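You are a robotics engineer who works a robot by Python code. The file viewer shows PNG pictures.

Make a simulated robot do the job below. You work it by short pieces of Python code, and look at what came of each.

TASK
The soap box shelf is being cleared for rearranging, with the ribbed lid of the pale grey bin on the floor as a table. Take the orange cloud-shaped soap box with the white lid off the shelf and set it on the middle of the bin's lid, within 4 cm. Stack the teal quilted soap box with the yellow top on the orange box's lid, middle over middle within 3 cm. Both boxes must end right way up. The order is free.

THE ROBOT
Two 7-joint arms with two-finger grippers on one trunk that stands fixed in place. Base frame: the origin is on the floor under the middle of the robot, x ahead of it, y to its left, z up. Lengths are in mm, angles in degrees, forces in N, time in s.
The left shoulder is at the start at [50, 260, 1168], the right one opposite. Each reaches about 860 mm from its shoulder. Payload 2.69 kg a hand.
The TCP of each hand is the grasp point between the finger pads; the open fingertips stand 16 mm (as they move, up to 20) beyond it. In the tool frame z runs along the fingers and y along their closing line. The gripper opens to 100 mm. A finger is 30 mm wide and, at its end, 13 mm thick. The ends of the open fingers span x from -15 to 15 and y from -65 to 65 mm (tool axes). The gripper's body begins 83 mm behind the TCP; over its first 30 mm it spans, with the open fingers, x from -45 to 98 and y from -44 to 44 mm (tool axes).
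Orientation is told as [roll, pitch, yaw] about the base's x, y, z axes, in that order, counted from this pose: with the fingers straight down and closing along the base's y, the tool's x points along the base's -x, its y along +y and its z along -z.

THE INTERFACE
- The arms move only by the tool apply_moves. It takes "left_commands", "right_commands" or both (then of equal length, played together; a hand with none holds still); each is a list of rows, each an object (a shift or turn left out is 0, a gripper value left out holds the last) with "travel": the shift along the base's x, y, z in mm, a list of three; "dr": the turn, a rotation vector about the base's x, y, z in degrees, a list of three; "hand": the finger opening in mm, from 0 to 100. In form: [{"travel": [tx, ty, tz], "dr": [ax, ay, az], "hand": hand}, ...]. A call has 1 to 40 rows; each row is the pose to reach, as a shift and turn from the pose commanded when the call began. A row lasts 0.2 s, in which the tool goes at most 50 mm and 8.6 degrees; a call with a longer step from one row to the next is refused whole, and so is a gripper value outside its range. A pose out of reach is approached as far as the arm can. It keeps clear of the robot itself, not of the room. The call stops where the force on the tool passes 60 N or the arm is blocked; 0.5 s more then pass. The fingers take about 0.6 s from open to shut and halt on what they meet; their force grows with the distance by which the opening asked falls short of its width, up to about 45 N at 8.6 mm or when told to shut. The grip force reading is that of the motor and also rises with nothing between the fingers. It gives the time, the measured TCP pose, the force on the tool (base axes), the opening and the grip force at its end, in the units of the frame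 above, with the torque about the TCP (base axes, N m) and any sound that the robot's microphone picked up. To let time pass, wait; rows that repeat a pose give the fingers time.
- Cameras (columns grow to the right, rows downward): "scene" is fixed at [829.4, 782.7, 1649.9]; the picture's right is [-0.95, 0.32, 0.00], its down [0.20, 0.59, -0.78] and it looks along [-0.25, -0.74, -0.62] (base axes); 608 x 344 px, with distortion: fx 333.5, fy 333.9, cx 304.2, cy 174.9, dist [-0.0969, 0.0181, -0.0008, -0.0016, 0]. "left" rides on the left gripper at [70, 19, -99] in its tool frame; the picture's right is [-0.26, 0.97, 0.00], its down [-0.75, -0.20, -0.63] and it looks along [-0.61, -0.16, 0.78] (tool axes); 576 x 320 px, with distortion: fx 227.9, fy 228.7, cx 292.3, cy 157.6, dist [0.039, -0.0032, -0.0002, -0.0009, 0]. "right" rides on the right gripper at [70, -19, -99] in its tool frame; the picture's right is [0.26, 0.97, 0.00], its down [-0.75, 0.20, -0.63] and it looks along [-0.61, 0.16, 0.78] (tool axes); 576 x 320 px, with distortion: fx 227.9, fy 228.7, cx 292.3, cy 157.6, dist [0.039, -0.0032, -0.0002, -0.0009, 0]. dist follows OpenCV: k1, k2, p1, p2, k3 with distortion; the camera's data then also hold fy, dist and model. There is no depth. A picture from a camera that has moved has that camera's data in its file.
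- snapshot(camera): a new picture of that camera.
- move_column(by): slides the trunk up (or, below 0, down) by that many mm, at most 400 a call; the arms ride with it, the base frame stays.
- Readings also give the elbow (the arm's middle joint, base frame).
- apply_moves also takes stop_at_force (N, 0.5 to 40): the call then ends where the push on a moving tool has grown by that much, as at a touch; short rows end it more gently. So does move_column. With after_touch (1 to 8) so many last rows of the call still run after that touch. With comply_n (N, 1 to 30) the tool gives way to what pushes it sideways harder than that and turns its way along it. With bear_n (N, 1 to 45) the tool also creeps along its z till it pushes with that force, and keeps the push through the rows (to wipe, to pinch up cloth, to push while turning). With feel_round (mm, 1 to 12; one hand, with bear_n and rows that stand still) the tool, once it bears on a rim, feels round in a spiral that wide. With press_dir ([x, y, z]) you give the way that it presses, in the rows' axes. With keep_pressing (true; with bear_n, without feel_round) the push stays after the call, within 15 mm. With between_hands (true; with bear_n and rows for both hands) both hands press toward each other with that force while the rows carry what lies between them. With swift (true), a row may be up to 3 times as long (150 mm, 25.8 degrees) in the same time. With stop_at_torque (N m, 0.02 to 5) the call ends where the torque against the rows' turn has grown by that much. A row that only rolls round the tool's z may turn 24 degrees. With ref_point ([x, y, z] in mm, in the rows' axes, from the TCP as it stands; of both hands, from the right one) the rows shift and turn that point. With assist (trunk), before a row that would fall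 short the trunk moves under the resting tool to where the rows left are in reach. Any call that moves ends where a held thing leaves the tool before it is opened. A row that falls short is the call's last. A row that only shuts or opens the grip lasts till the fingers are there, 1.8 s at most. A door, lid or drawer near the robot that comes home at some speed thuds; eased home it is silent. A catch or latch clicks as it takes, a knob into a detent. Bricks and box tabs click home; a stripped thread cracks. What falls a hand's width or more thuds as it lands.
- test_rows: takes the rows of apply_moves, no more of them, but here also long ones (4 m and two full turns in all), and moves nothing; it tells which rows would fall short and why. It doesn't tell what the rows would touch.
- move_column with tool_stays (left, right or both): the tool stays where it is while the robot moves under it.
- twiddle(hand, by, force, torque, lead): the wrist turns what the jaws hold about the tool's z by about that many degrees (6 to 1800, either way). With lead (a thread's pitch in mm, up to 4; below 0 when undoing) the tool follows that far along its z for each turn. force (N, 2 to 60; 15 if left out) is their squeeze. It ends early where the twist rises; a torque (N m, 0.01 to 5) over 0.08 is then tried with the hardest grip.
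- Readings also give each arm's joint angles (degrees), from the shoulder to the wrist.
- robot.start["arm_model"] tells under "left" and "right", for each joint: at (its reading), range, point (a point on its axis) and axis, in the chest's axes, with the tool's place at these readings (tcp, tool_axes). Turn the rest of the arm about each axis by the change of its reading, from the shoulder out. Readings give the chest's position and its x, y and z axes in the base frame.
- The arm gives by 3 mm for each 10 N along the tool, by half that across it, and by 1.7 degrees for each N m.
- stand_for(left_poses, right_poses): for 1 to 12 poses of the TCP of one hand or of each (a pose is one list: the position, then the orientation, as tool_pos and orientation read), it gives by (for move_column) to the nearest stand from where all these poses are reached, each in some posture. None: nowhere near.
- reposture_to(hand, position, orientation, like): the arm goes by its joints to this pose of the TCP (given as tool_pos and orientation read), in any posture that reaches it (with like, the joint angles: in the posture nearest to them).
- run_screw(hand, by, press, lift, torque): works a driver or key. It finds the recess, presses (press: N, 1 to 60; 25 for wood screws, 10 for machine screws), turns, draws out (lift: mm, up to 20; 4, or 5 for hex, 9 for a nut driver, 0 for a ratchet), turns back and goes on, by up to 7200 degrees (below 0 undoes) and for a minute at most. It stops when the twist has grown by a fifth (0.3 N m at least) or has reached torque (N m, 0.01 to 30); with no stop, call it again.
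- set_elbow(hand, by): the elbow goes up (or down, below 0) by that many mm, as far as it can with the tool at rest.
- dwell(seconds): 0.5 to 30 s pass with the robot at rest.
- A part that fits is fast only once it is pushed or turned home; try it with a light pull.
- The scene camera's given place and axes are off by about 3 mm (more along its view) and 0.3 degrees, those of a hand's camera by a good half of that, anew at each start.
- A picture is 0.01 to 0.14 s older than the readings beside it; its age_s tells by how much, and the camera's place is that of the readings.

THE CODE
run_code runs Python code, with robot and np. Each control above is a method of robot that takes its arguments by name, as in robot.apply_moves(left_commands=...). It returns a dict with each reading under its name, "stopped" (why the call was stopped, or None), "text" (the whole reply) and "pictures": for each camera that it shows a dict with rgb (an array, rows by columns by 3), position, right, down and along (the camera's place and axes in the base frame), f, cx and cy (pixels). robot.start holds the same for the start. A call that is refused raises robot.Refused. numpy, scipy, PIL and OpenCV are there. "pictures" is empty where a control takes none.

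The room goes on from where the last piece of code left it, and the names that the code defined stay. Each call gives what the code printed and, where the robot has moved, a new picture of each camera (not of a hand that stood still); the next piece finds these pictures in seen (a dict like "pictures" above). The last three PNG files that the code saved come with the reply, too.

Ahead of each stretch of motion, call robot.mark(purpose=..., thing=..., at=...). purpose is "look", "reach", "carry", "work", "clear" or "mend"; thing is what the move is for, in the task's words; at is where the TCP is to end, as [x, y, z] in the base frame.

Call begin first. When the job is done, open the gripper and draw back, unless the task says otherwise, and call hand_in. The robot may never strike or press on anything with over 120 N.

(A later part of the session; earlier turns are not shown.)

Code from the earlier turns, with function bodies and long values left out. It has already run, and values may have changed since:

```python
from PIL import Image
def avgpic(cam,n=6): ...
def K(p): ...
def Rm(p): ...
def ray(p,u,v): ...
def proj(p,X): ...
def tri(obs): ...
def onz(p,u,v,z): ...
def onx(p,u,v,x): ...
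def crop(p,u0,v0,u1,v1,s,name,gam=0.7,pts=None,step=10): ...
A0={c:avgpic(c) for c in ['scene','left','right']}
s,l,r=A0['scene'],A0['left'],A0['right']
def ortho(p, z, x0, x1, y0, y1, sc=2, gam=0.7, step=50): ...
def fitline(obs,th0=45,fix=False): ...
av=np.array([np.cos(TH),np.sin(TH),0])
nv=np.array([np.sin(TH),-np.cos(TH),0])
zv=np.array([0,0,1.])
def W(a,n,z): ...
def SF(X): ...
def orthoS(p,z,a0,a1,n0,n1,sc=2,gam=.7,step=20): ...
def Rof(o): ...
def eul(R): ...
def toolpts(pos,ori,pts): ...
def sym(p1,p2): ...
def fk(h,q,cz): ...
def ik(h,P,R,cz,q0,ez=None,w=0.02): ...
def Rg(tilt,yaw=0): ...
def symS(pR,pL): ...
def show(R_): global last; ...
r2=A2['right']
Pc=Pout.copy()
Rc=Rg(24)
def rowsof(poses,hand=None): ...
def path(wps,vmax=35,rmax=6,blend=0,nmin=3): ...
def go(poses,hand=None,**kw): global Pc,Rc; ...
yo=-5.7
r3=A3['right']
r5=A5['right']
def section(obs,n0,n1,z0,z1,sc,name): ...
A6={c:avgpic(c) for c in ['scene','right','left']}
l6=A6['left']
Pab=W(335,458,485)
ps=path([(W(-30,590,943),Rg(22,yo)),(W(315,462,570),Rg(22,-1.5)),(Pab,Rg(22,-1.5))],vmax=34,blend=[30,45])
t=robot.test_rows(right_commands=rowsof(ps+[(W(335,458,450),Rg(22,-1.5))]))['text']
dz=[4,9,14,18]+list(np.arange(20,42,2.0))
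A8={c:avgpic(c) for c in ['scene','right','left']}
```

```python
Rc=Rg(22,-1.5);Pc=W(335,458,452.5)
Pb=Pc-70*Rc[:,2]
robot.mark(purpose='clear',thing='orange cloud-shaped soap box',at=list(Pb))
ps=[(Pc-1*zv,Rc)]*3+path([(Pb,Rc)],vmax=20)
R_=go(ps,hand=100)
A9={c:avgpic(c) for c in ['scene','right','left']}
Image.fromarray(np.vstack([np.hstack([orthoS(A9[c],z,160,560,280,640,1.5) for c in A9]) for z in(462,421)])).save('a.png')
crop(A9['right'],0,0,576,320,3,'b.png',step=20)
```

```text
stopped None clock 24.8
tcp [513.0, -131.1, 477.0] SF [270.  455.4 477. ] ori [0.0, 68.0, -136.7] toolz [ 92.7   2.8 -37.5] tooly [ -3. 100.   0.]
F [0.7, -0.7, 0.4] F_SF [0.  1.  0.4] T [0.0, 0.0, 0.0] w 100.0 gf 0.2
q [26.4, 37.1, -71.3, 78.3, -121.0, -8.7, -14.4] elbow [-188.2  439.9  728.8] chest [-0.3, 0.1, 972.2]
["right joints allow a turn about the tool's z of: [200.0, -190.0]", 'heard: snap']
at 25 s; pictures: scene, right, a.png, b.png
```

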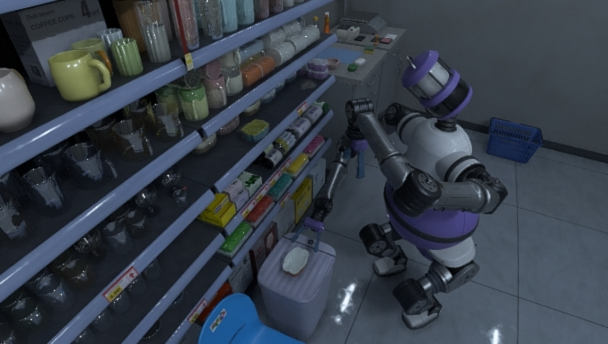

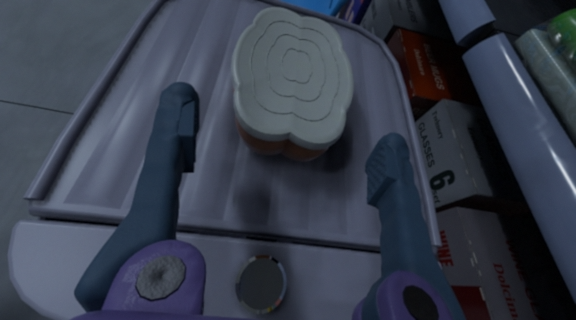

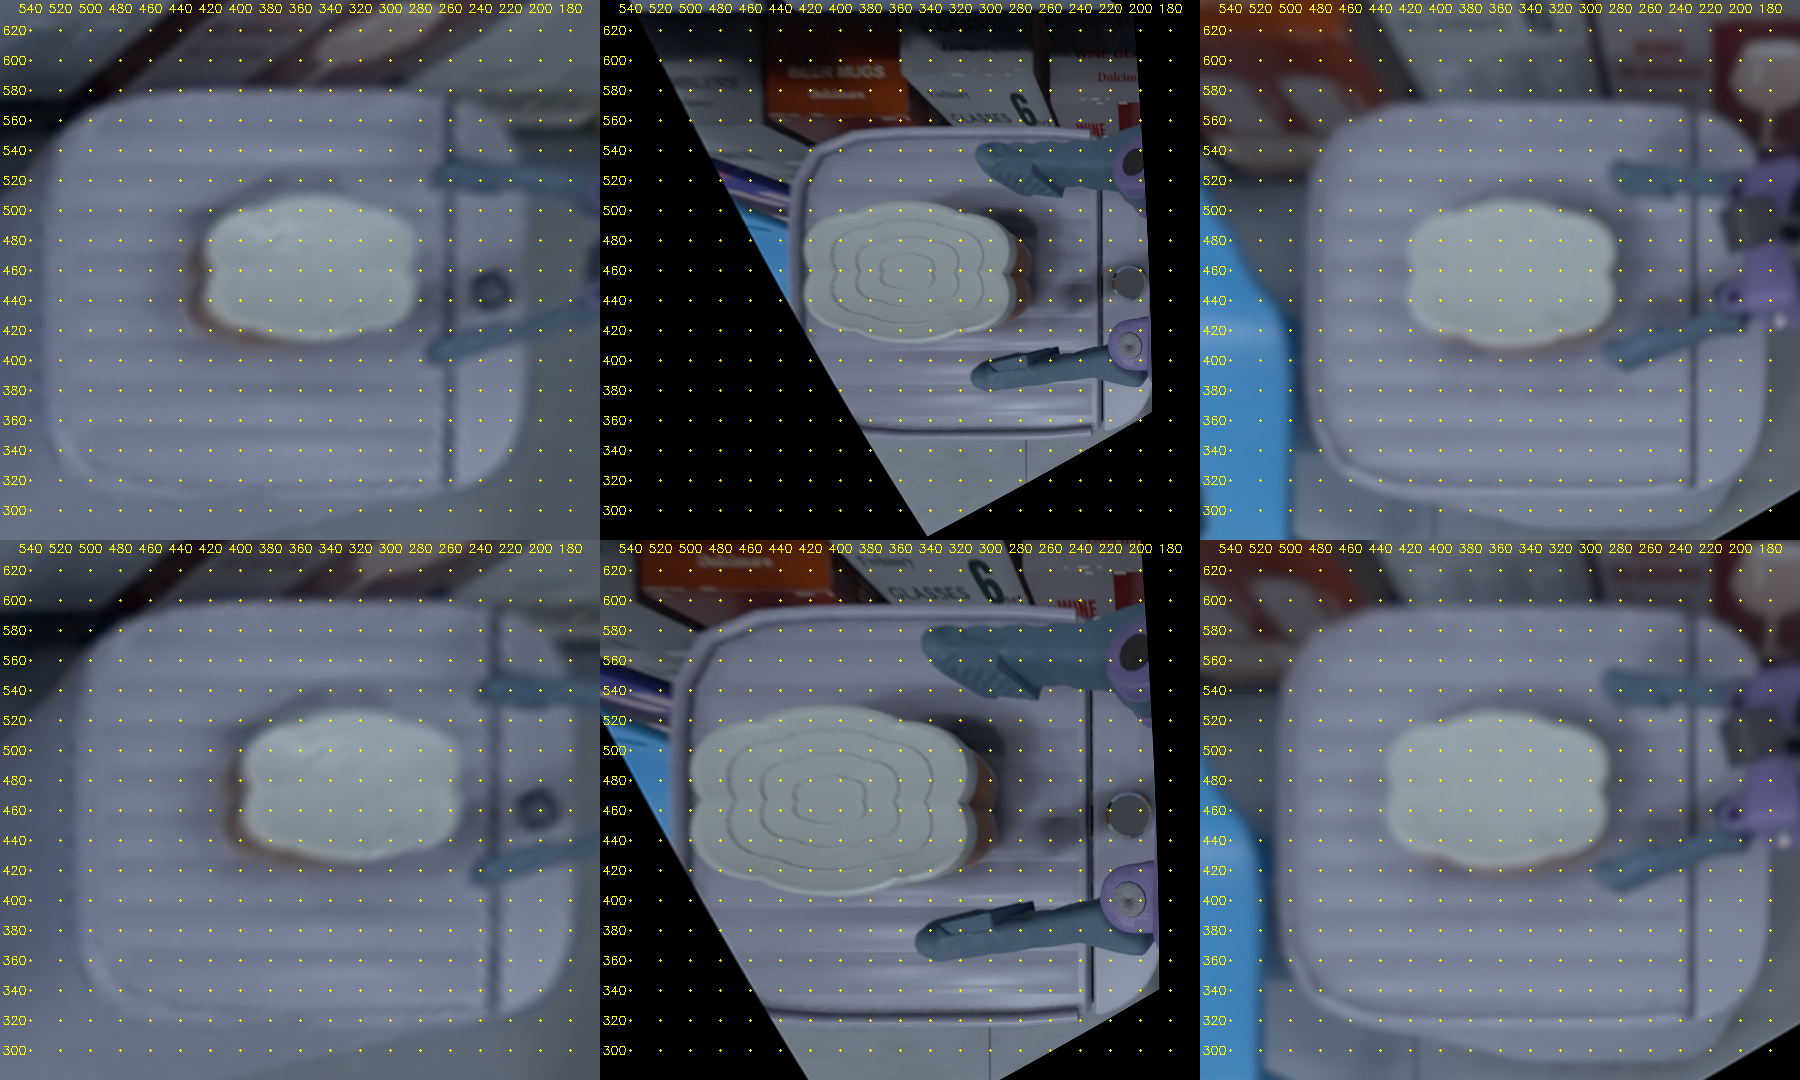

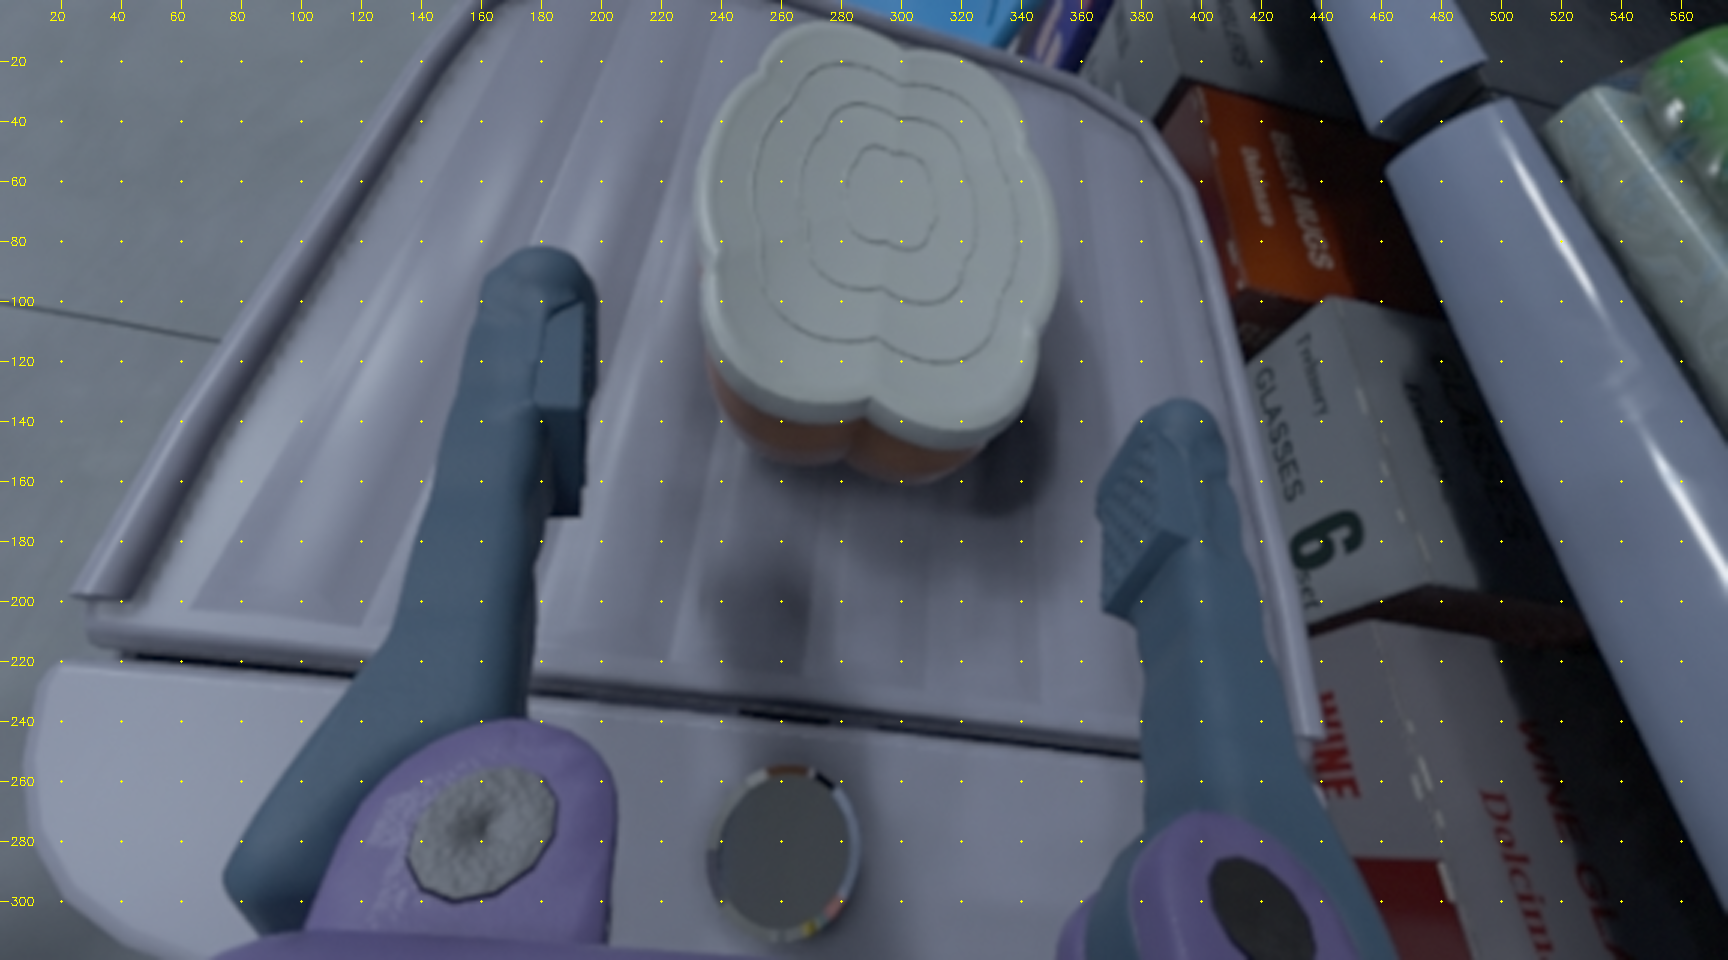

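```python
yt=-4.7
Pout2=W(42,605,935)
ps=path([(W(235,460,510),Rc),(W(50,560,920),Rg(22,yt)),(Pout2,Rg(22,yt))],vmax=42,blend=[25,40])
t=robot.test_rows(right_commands=rowsof(ps+[(W(52,741,926),Rg(22,yt)),(W(140,748,926),Rg(22,yt)),(W(140,590,942),Rg(22,yt)),(W(340,458,600),Rg(22,0)),(W(340,458,495),Rg(22,0))]))['text'];print(len(ps),t)
if 'every row is in reach' in t:
    robot.mark(purpose='reach',thing='teal quilted soap box',at=list(Pout2))
    R_=go(ps)
    B1={c:avgpic(c) for c in ['scene','right']}
    crop(B1['right'],0,0,576,320,3,'a.png',step=20)
    crop(B1['scene'],220,60,420,200,8,'b.png')
    Image.fromarray(np.vstack([orthoS(p,942,50,250,680,820,5,step=10) for p in (B1['right'],r)])).save('c.png')
```

```text
16 every row is in reach
stopped None clock 28.9
tcp [457.2, -397.8, 934.7] SF [ 42.  604.6 934.7] ori [-0.7, 68.0, -140.4] toolz [ 92.4   7.5 -37.5] tooly [-8.3 99.7 -0.5]
F [0.4, 0.0, 1.2] F_SF [0.3 0.3 1.2] T [0.01, 0.01, 0.0] w 100.0 gf 0.1
q [45.8, 107.5, -47.5, 117.4, -24.6, 30.1, -61.1] elbow [-413.3  407.5 1040.8] chest [-0.5, -0.0, 971.9]
["right joints allow a turn about the tool's z of: [300.0, -130.0]"]
at 29 s; pictures: scene, right, a.png, b.png, c.png
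```

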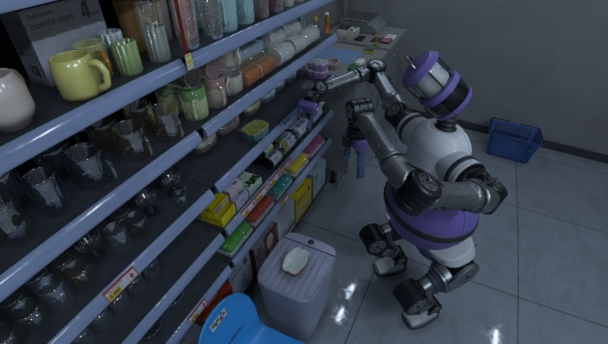

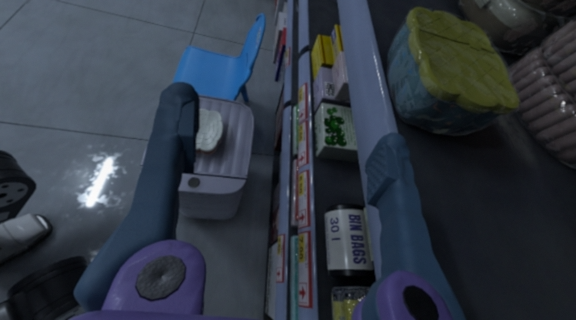

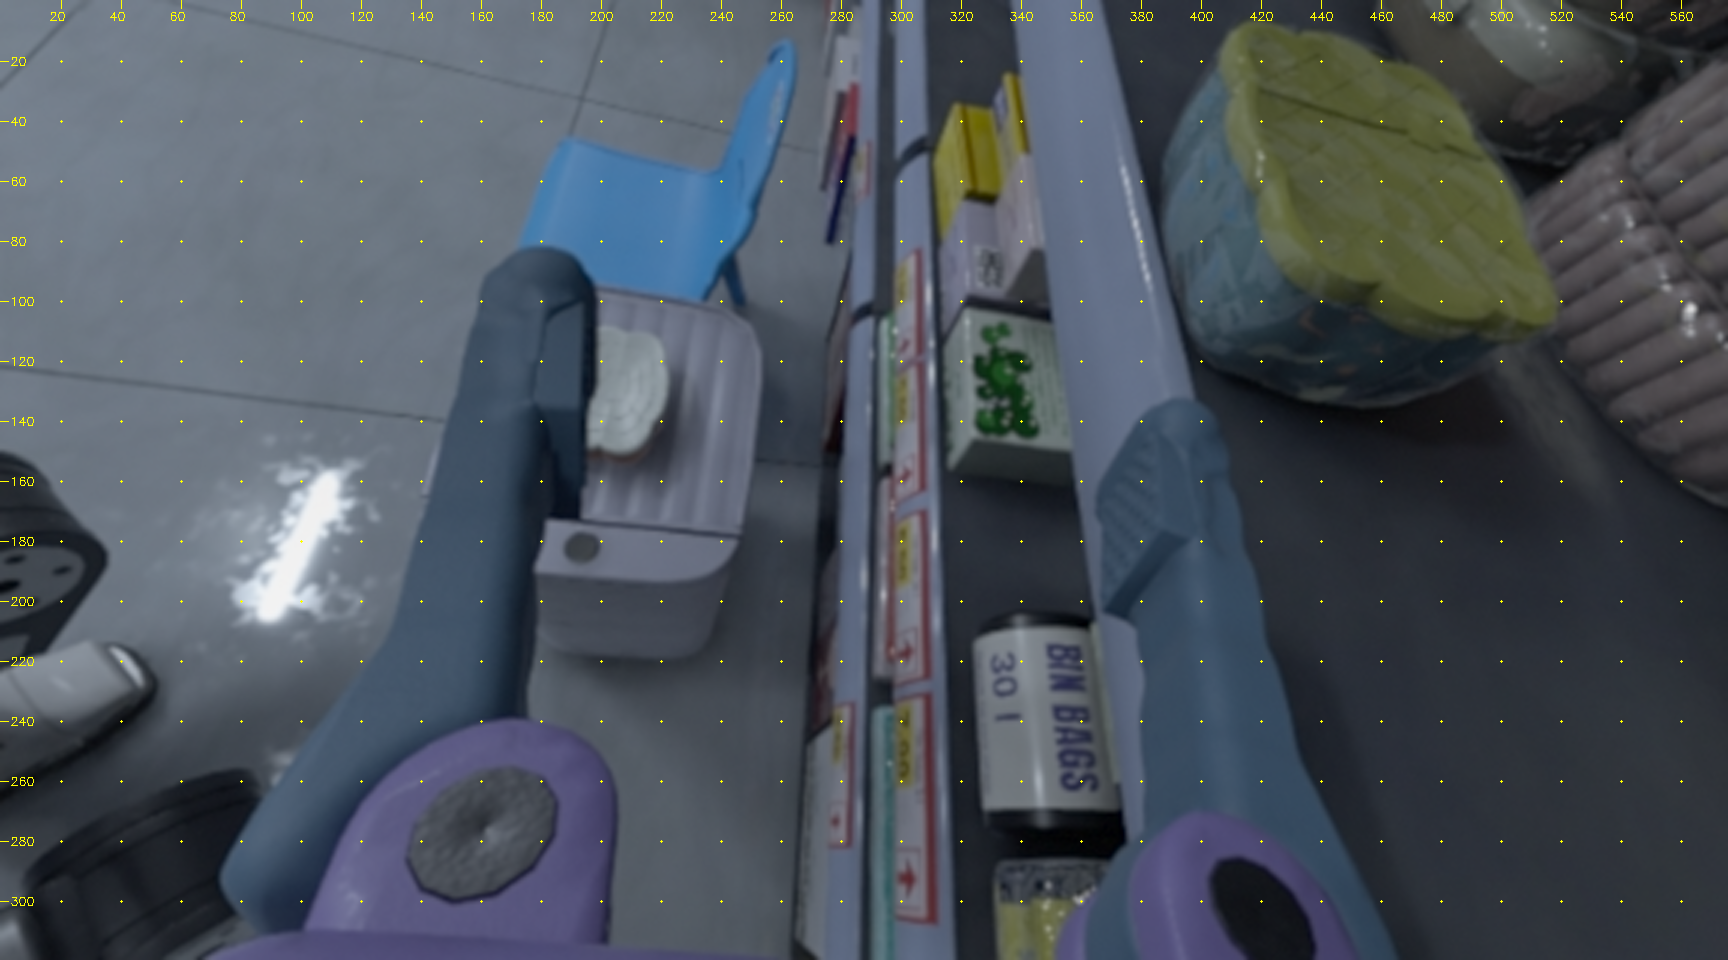

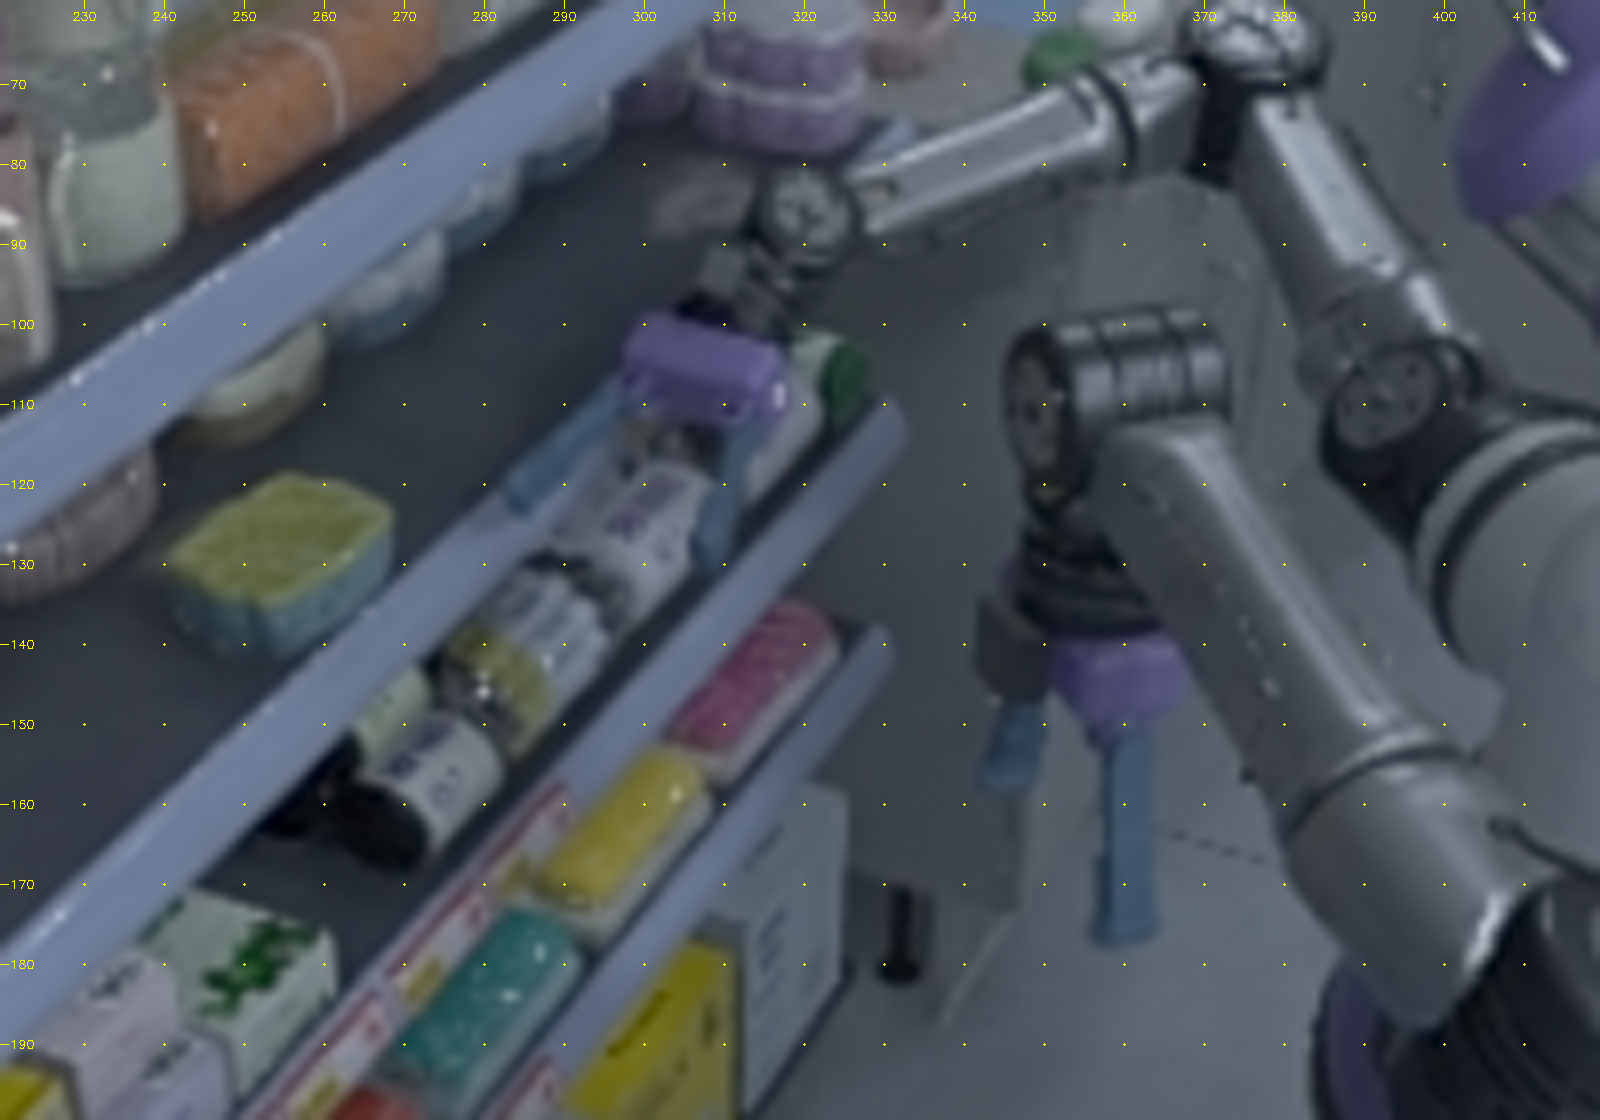

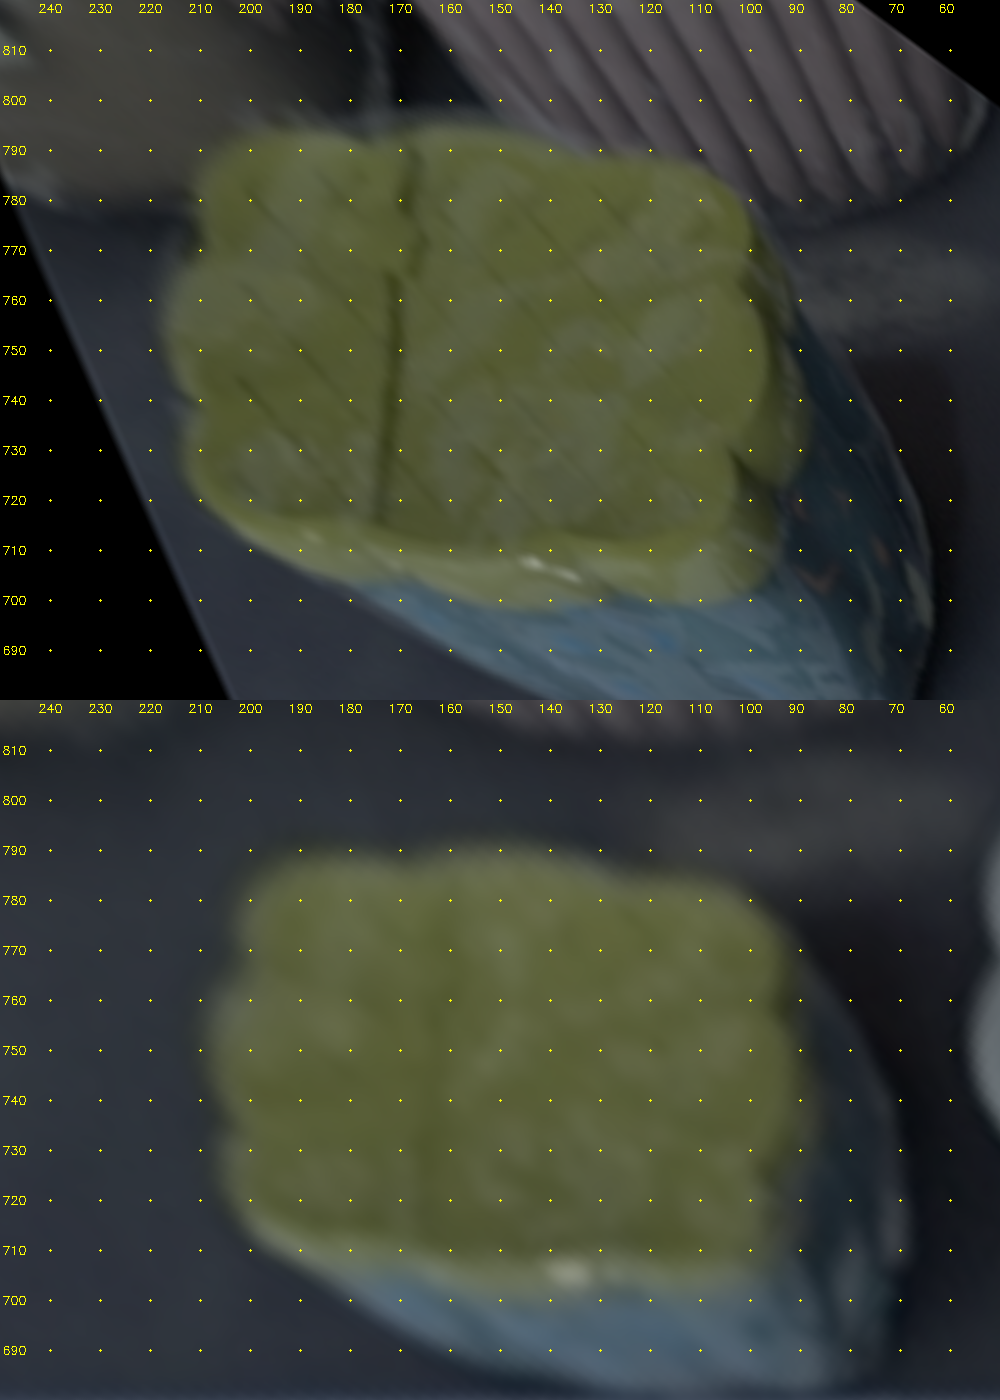

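```python
ht=np.cos(np.radians(yt))*av-np.sin(np.radians(yt))*nv
Ct=W(147,746,0)
Ppre=Ct-94*ht+928*zv
robot.mark(purpose='reach',thing='teal quilted soap box',at=list(Ppre))
R_=go(path([(Ppre,Rg(22,yt))],vmax=28))
B2={c:avgpic(c) for c in ['scene','right']}
crop(B2['right'],0,0,576,320,3,'a.png',step=20)
crop(B2['scene'],220,60,420,200,8,'b.png')
Image.fromarray(np.vstack([orthoS(p,944,20,240,670,820,5,step=10) for p in (B1['right'],B2['right'])])).save('c.png')
```

```text
stopped None clock 30.7
tcp [559.1, -484.4, 927.7] SF [ 52.8 737.9 927.7] ori [-0.8, 68.0, -140.4] toolz [ 92.4   7.3 -37.5] tooly [-8.1 99.7 -0.5]
F [-0.2, -0.1, -1.0] F_SF [-0.2 -0.1 -1. ] T [0.0, -0.03, -0.01] w 100.0 gf 0.0
q [45.0, 82.6, -33.7, 85.6, -46.0, 51.8, -54.2] elbow [-343.2  483.8  944.5] chest [-0.5, -0.0, 971.9]
["right joints allow a turn about the tool's z of: [230.0, -120.0]"]
at 31 s; pictures: scene, right, a.png, b.png, c.png
```

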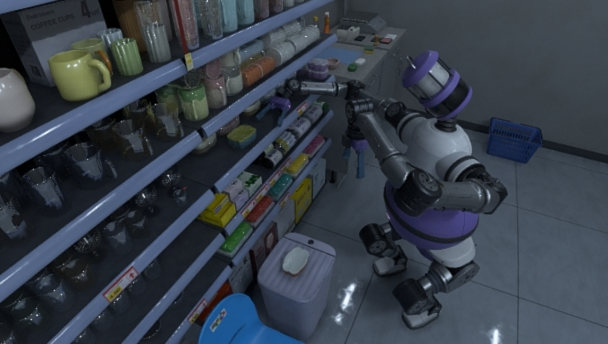

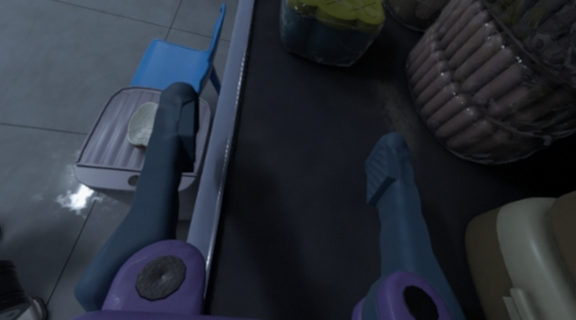

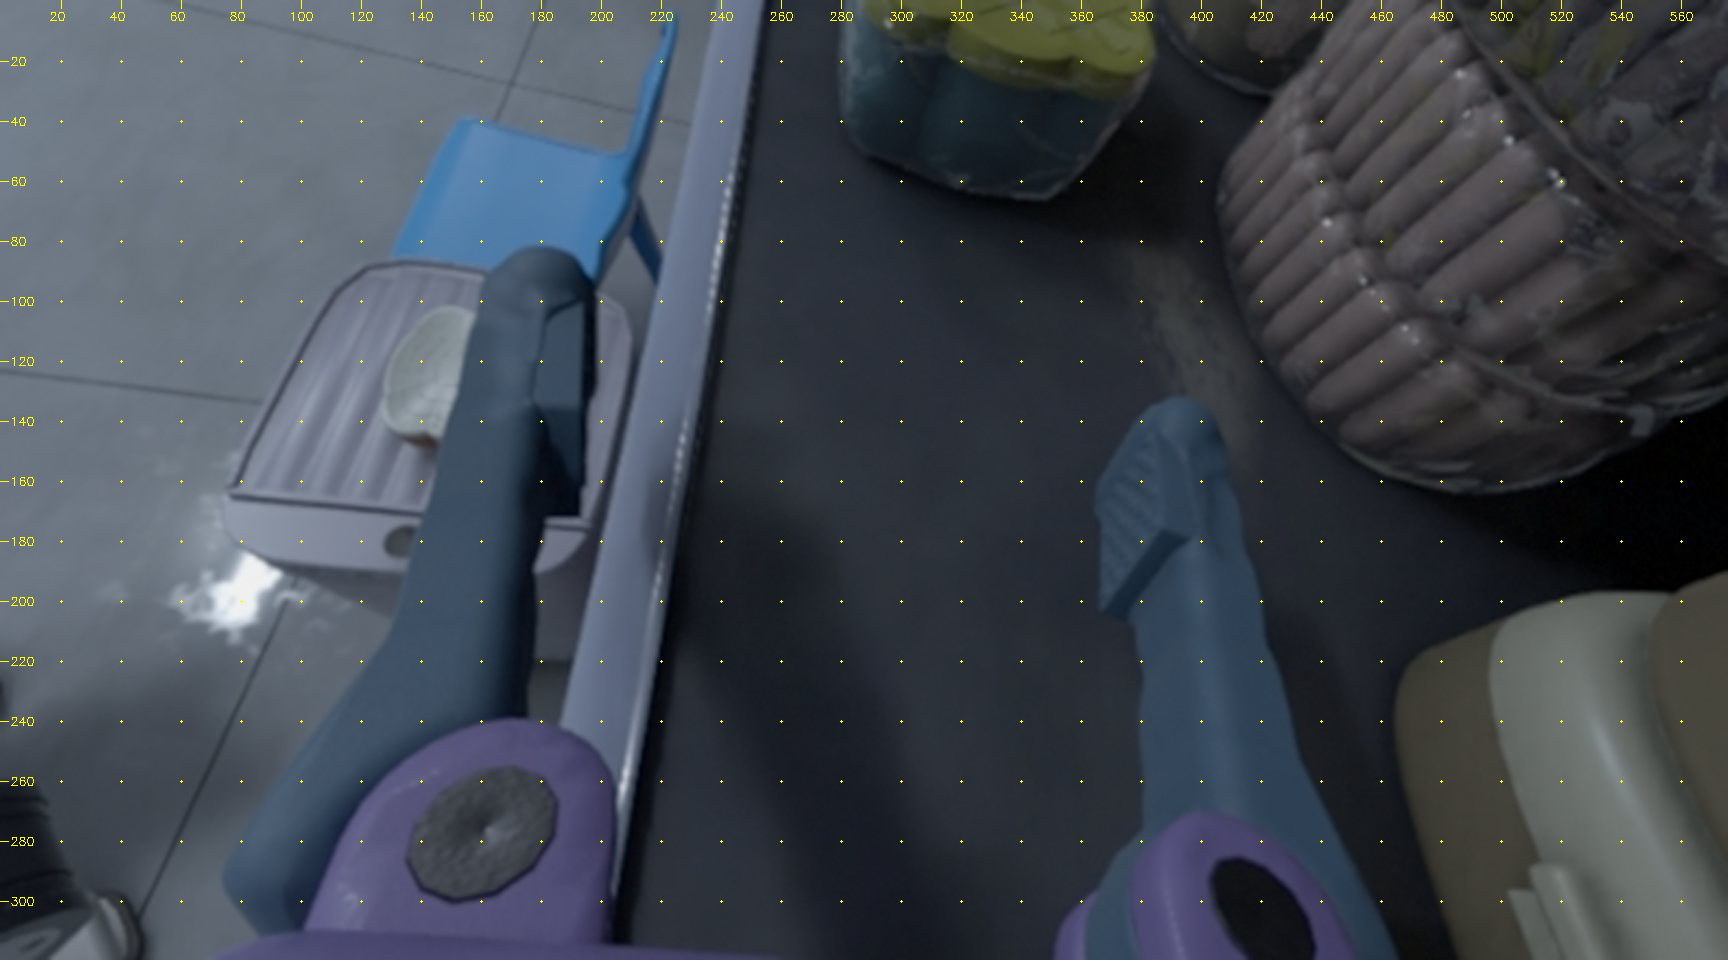

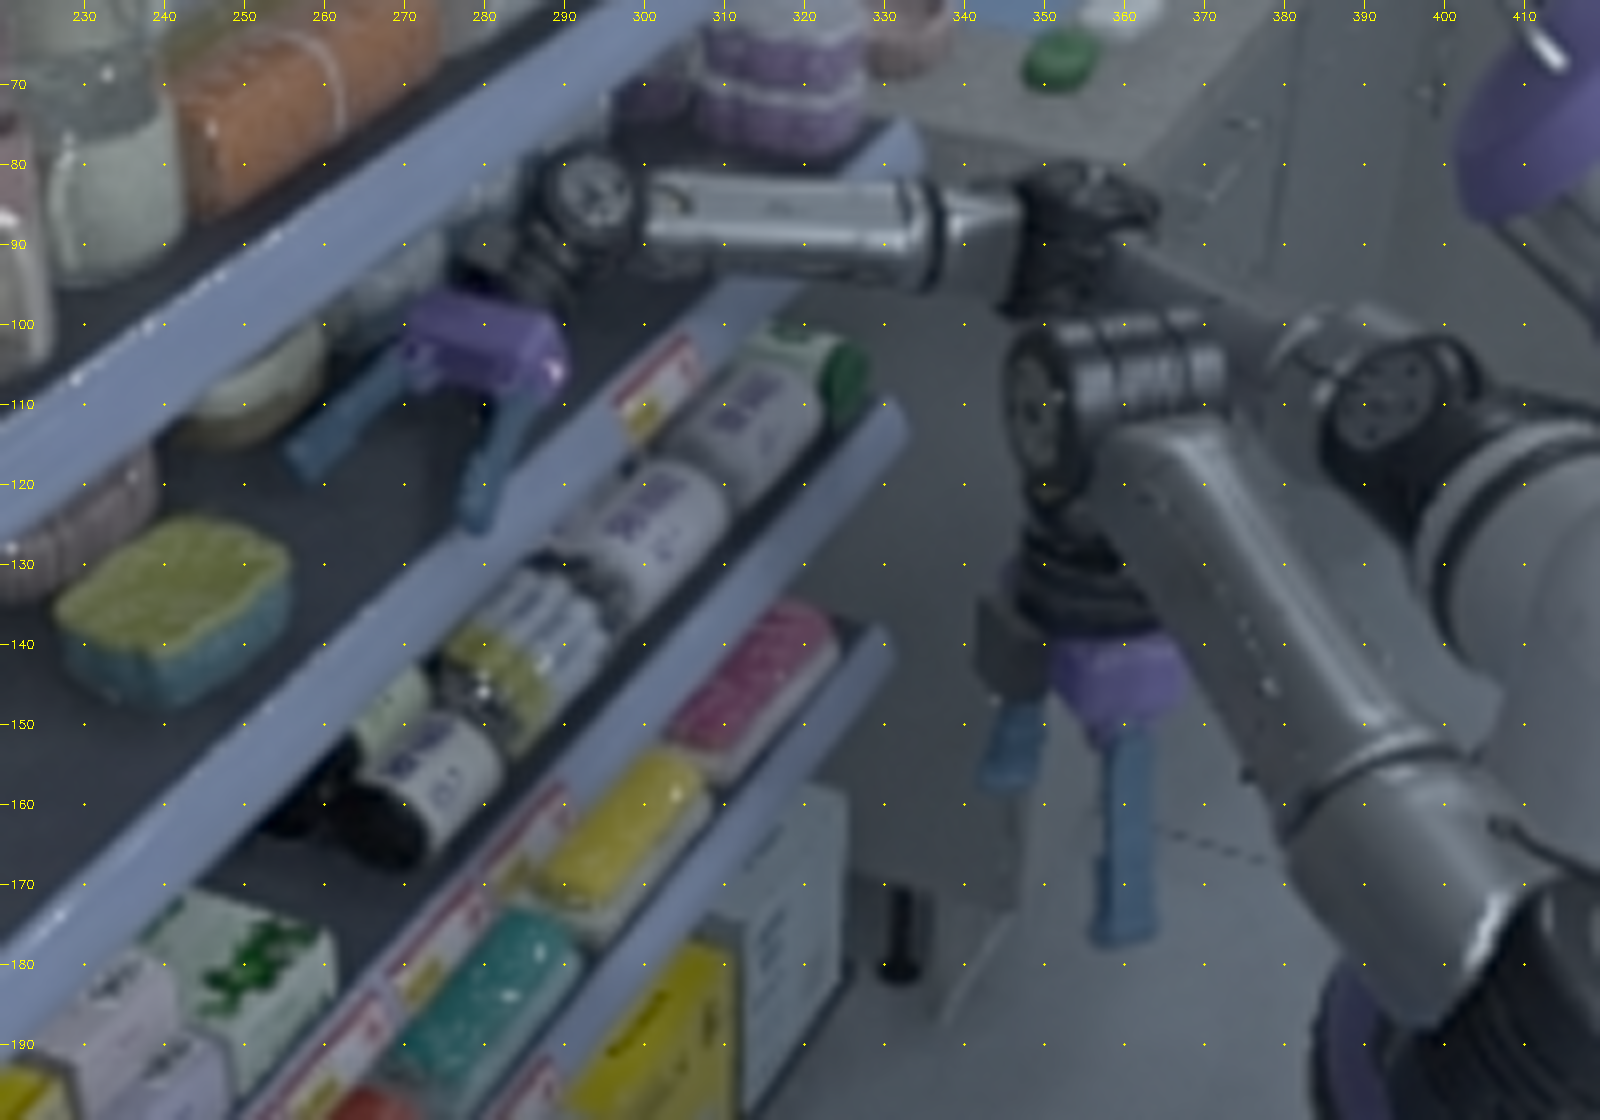

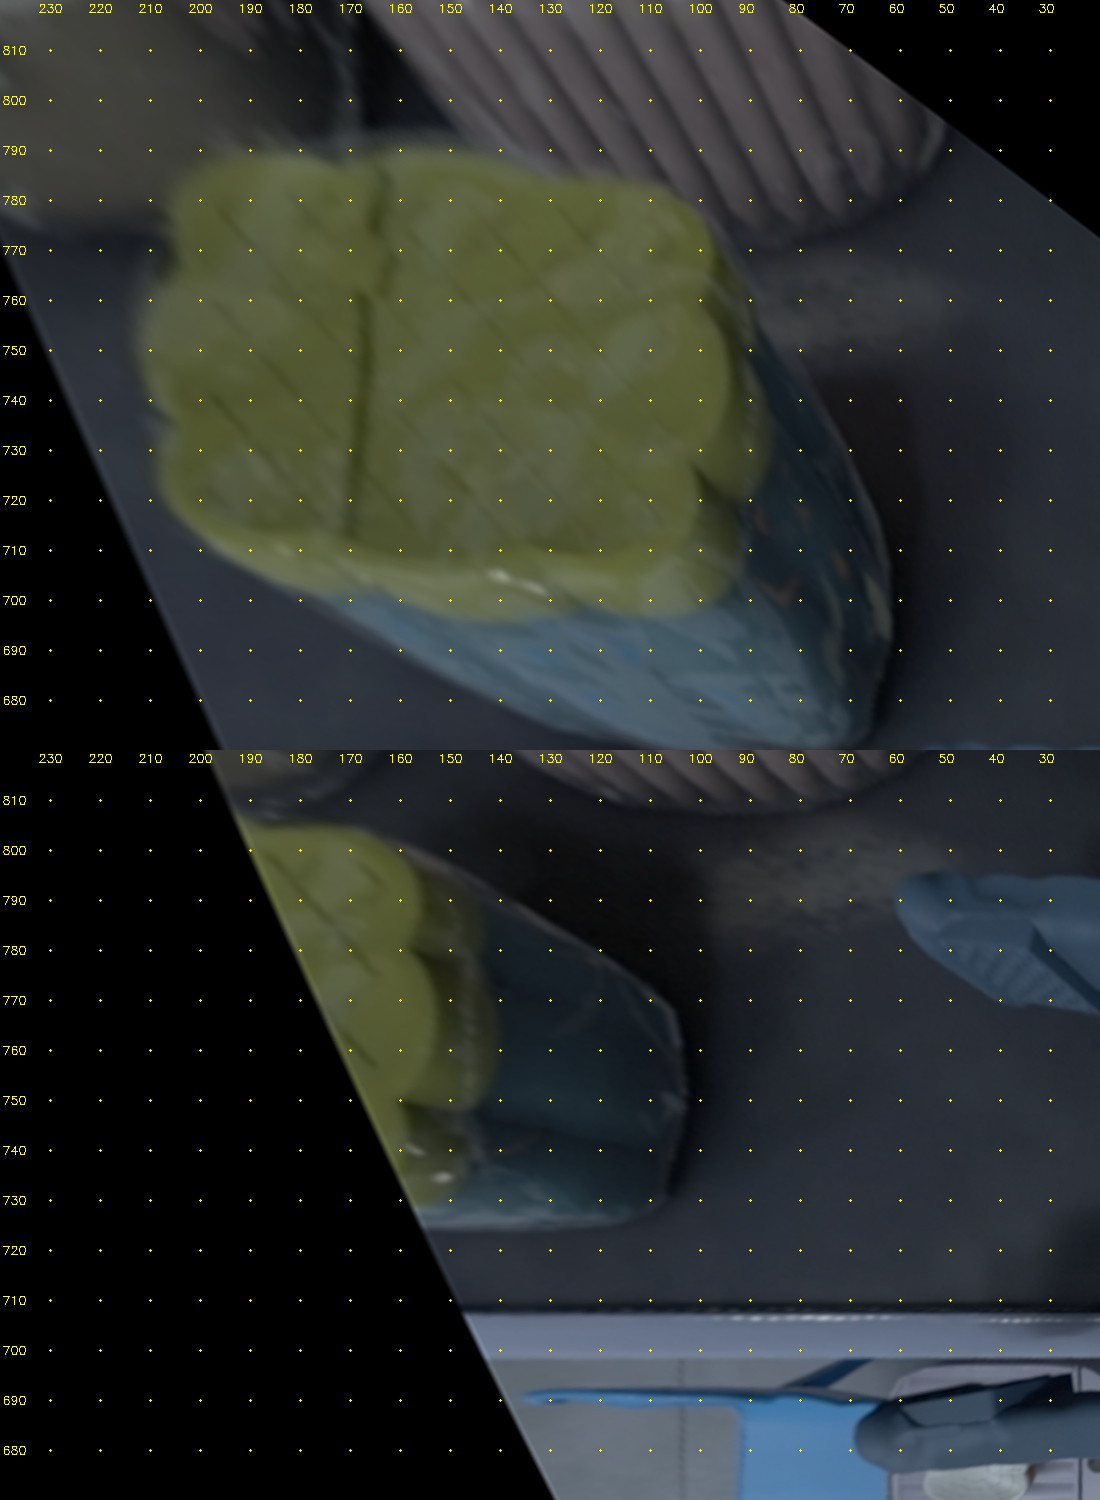

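```python
B3={c:avgpic(c) for c in ['scene','right','left']}
print('still?',np.abs(B3['right']['rgb']-B2['right']['rgb']).max(),np.abs(B3['scene']['rgb']-B2['scene']['rgb']).max())
d=np.clip(np.abs(B3['scene']['rgb']-A0['scene']['rgb'])*4,0,255)
Image.fromarray(d.astype(np.uint8)).resize((1216,688)).save('a.png')
Image.fromarray(np.vstack([np.hstack([orthoS(p,944,60,320,670,880,3,step=20) for p in ps]) for ps in((B1['scene'],B3['scene']),(A9['left'],B3['left']))])).save('b.png')
Image.fromarray(np.vstack([orthoS(p,z,0,420,700,920,2.5,step=20) for p,z in((B3['right'],915),(r,915),(B1['scene'],915))])).save('c.png')
```

```text
still? 5.166666666666657 2.166666666666668
at 31 s; pictures: a.png, b.png, c.png
```

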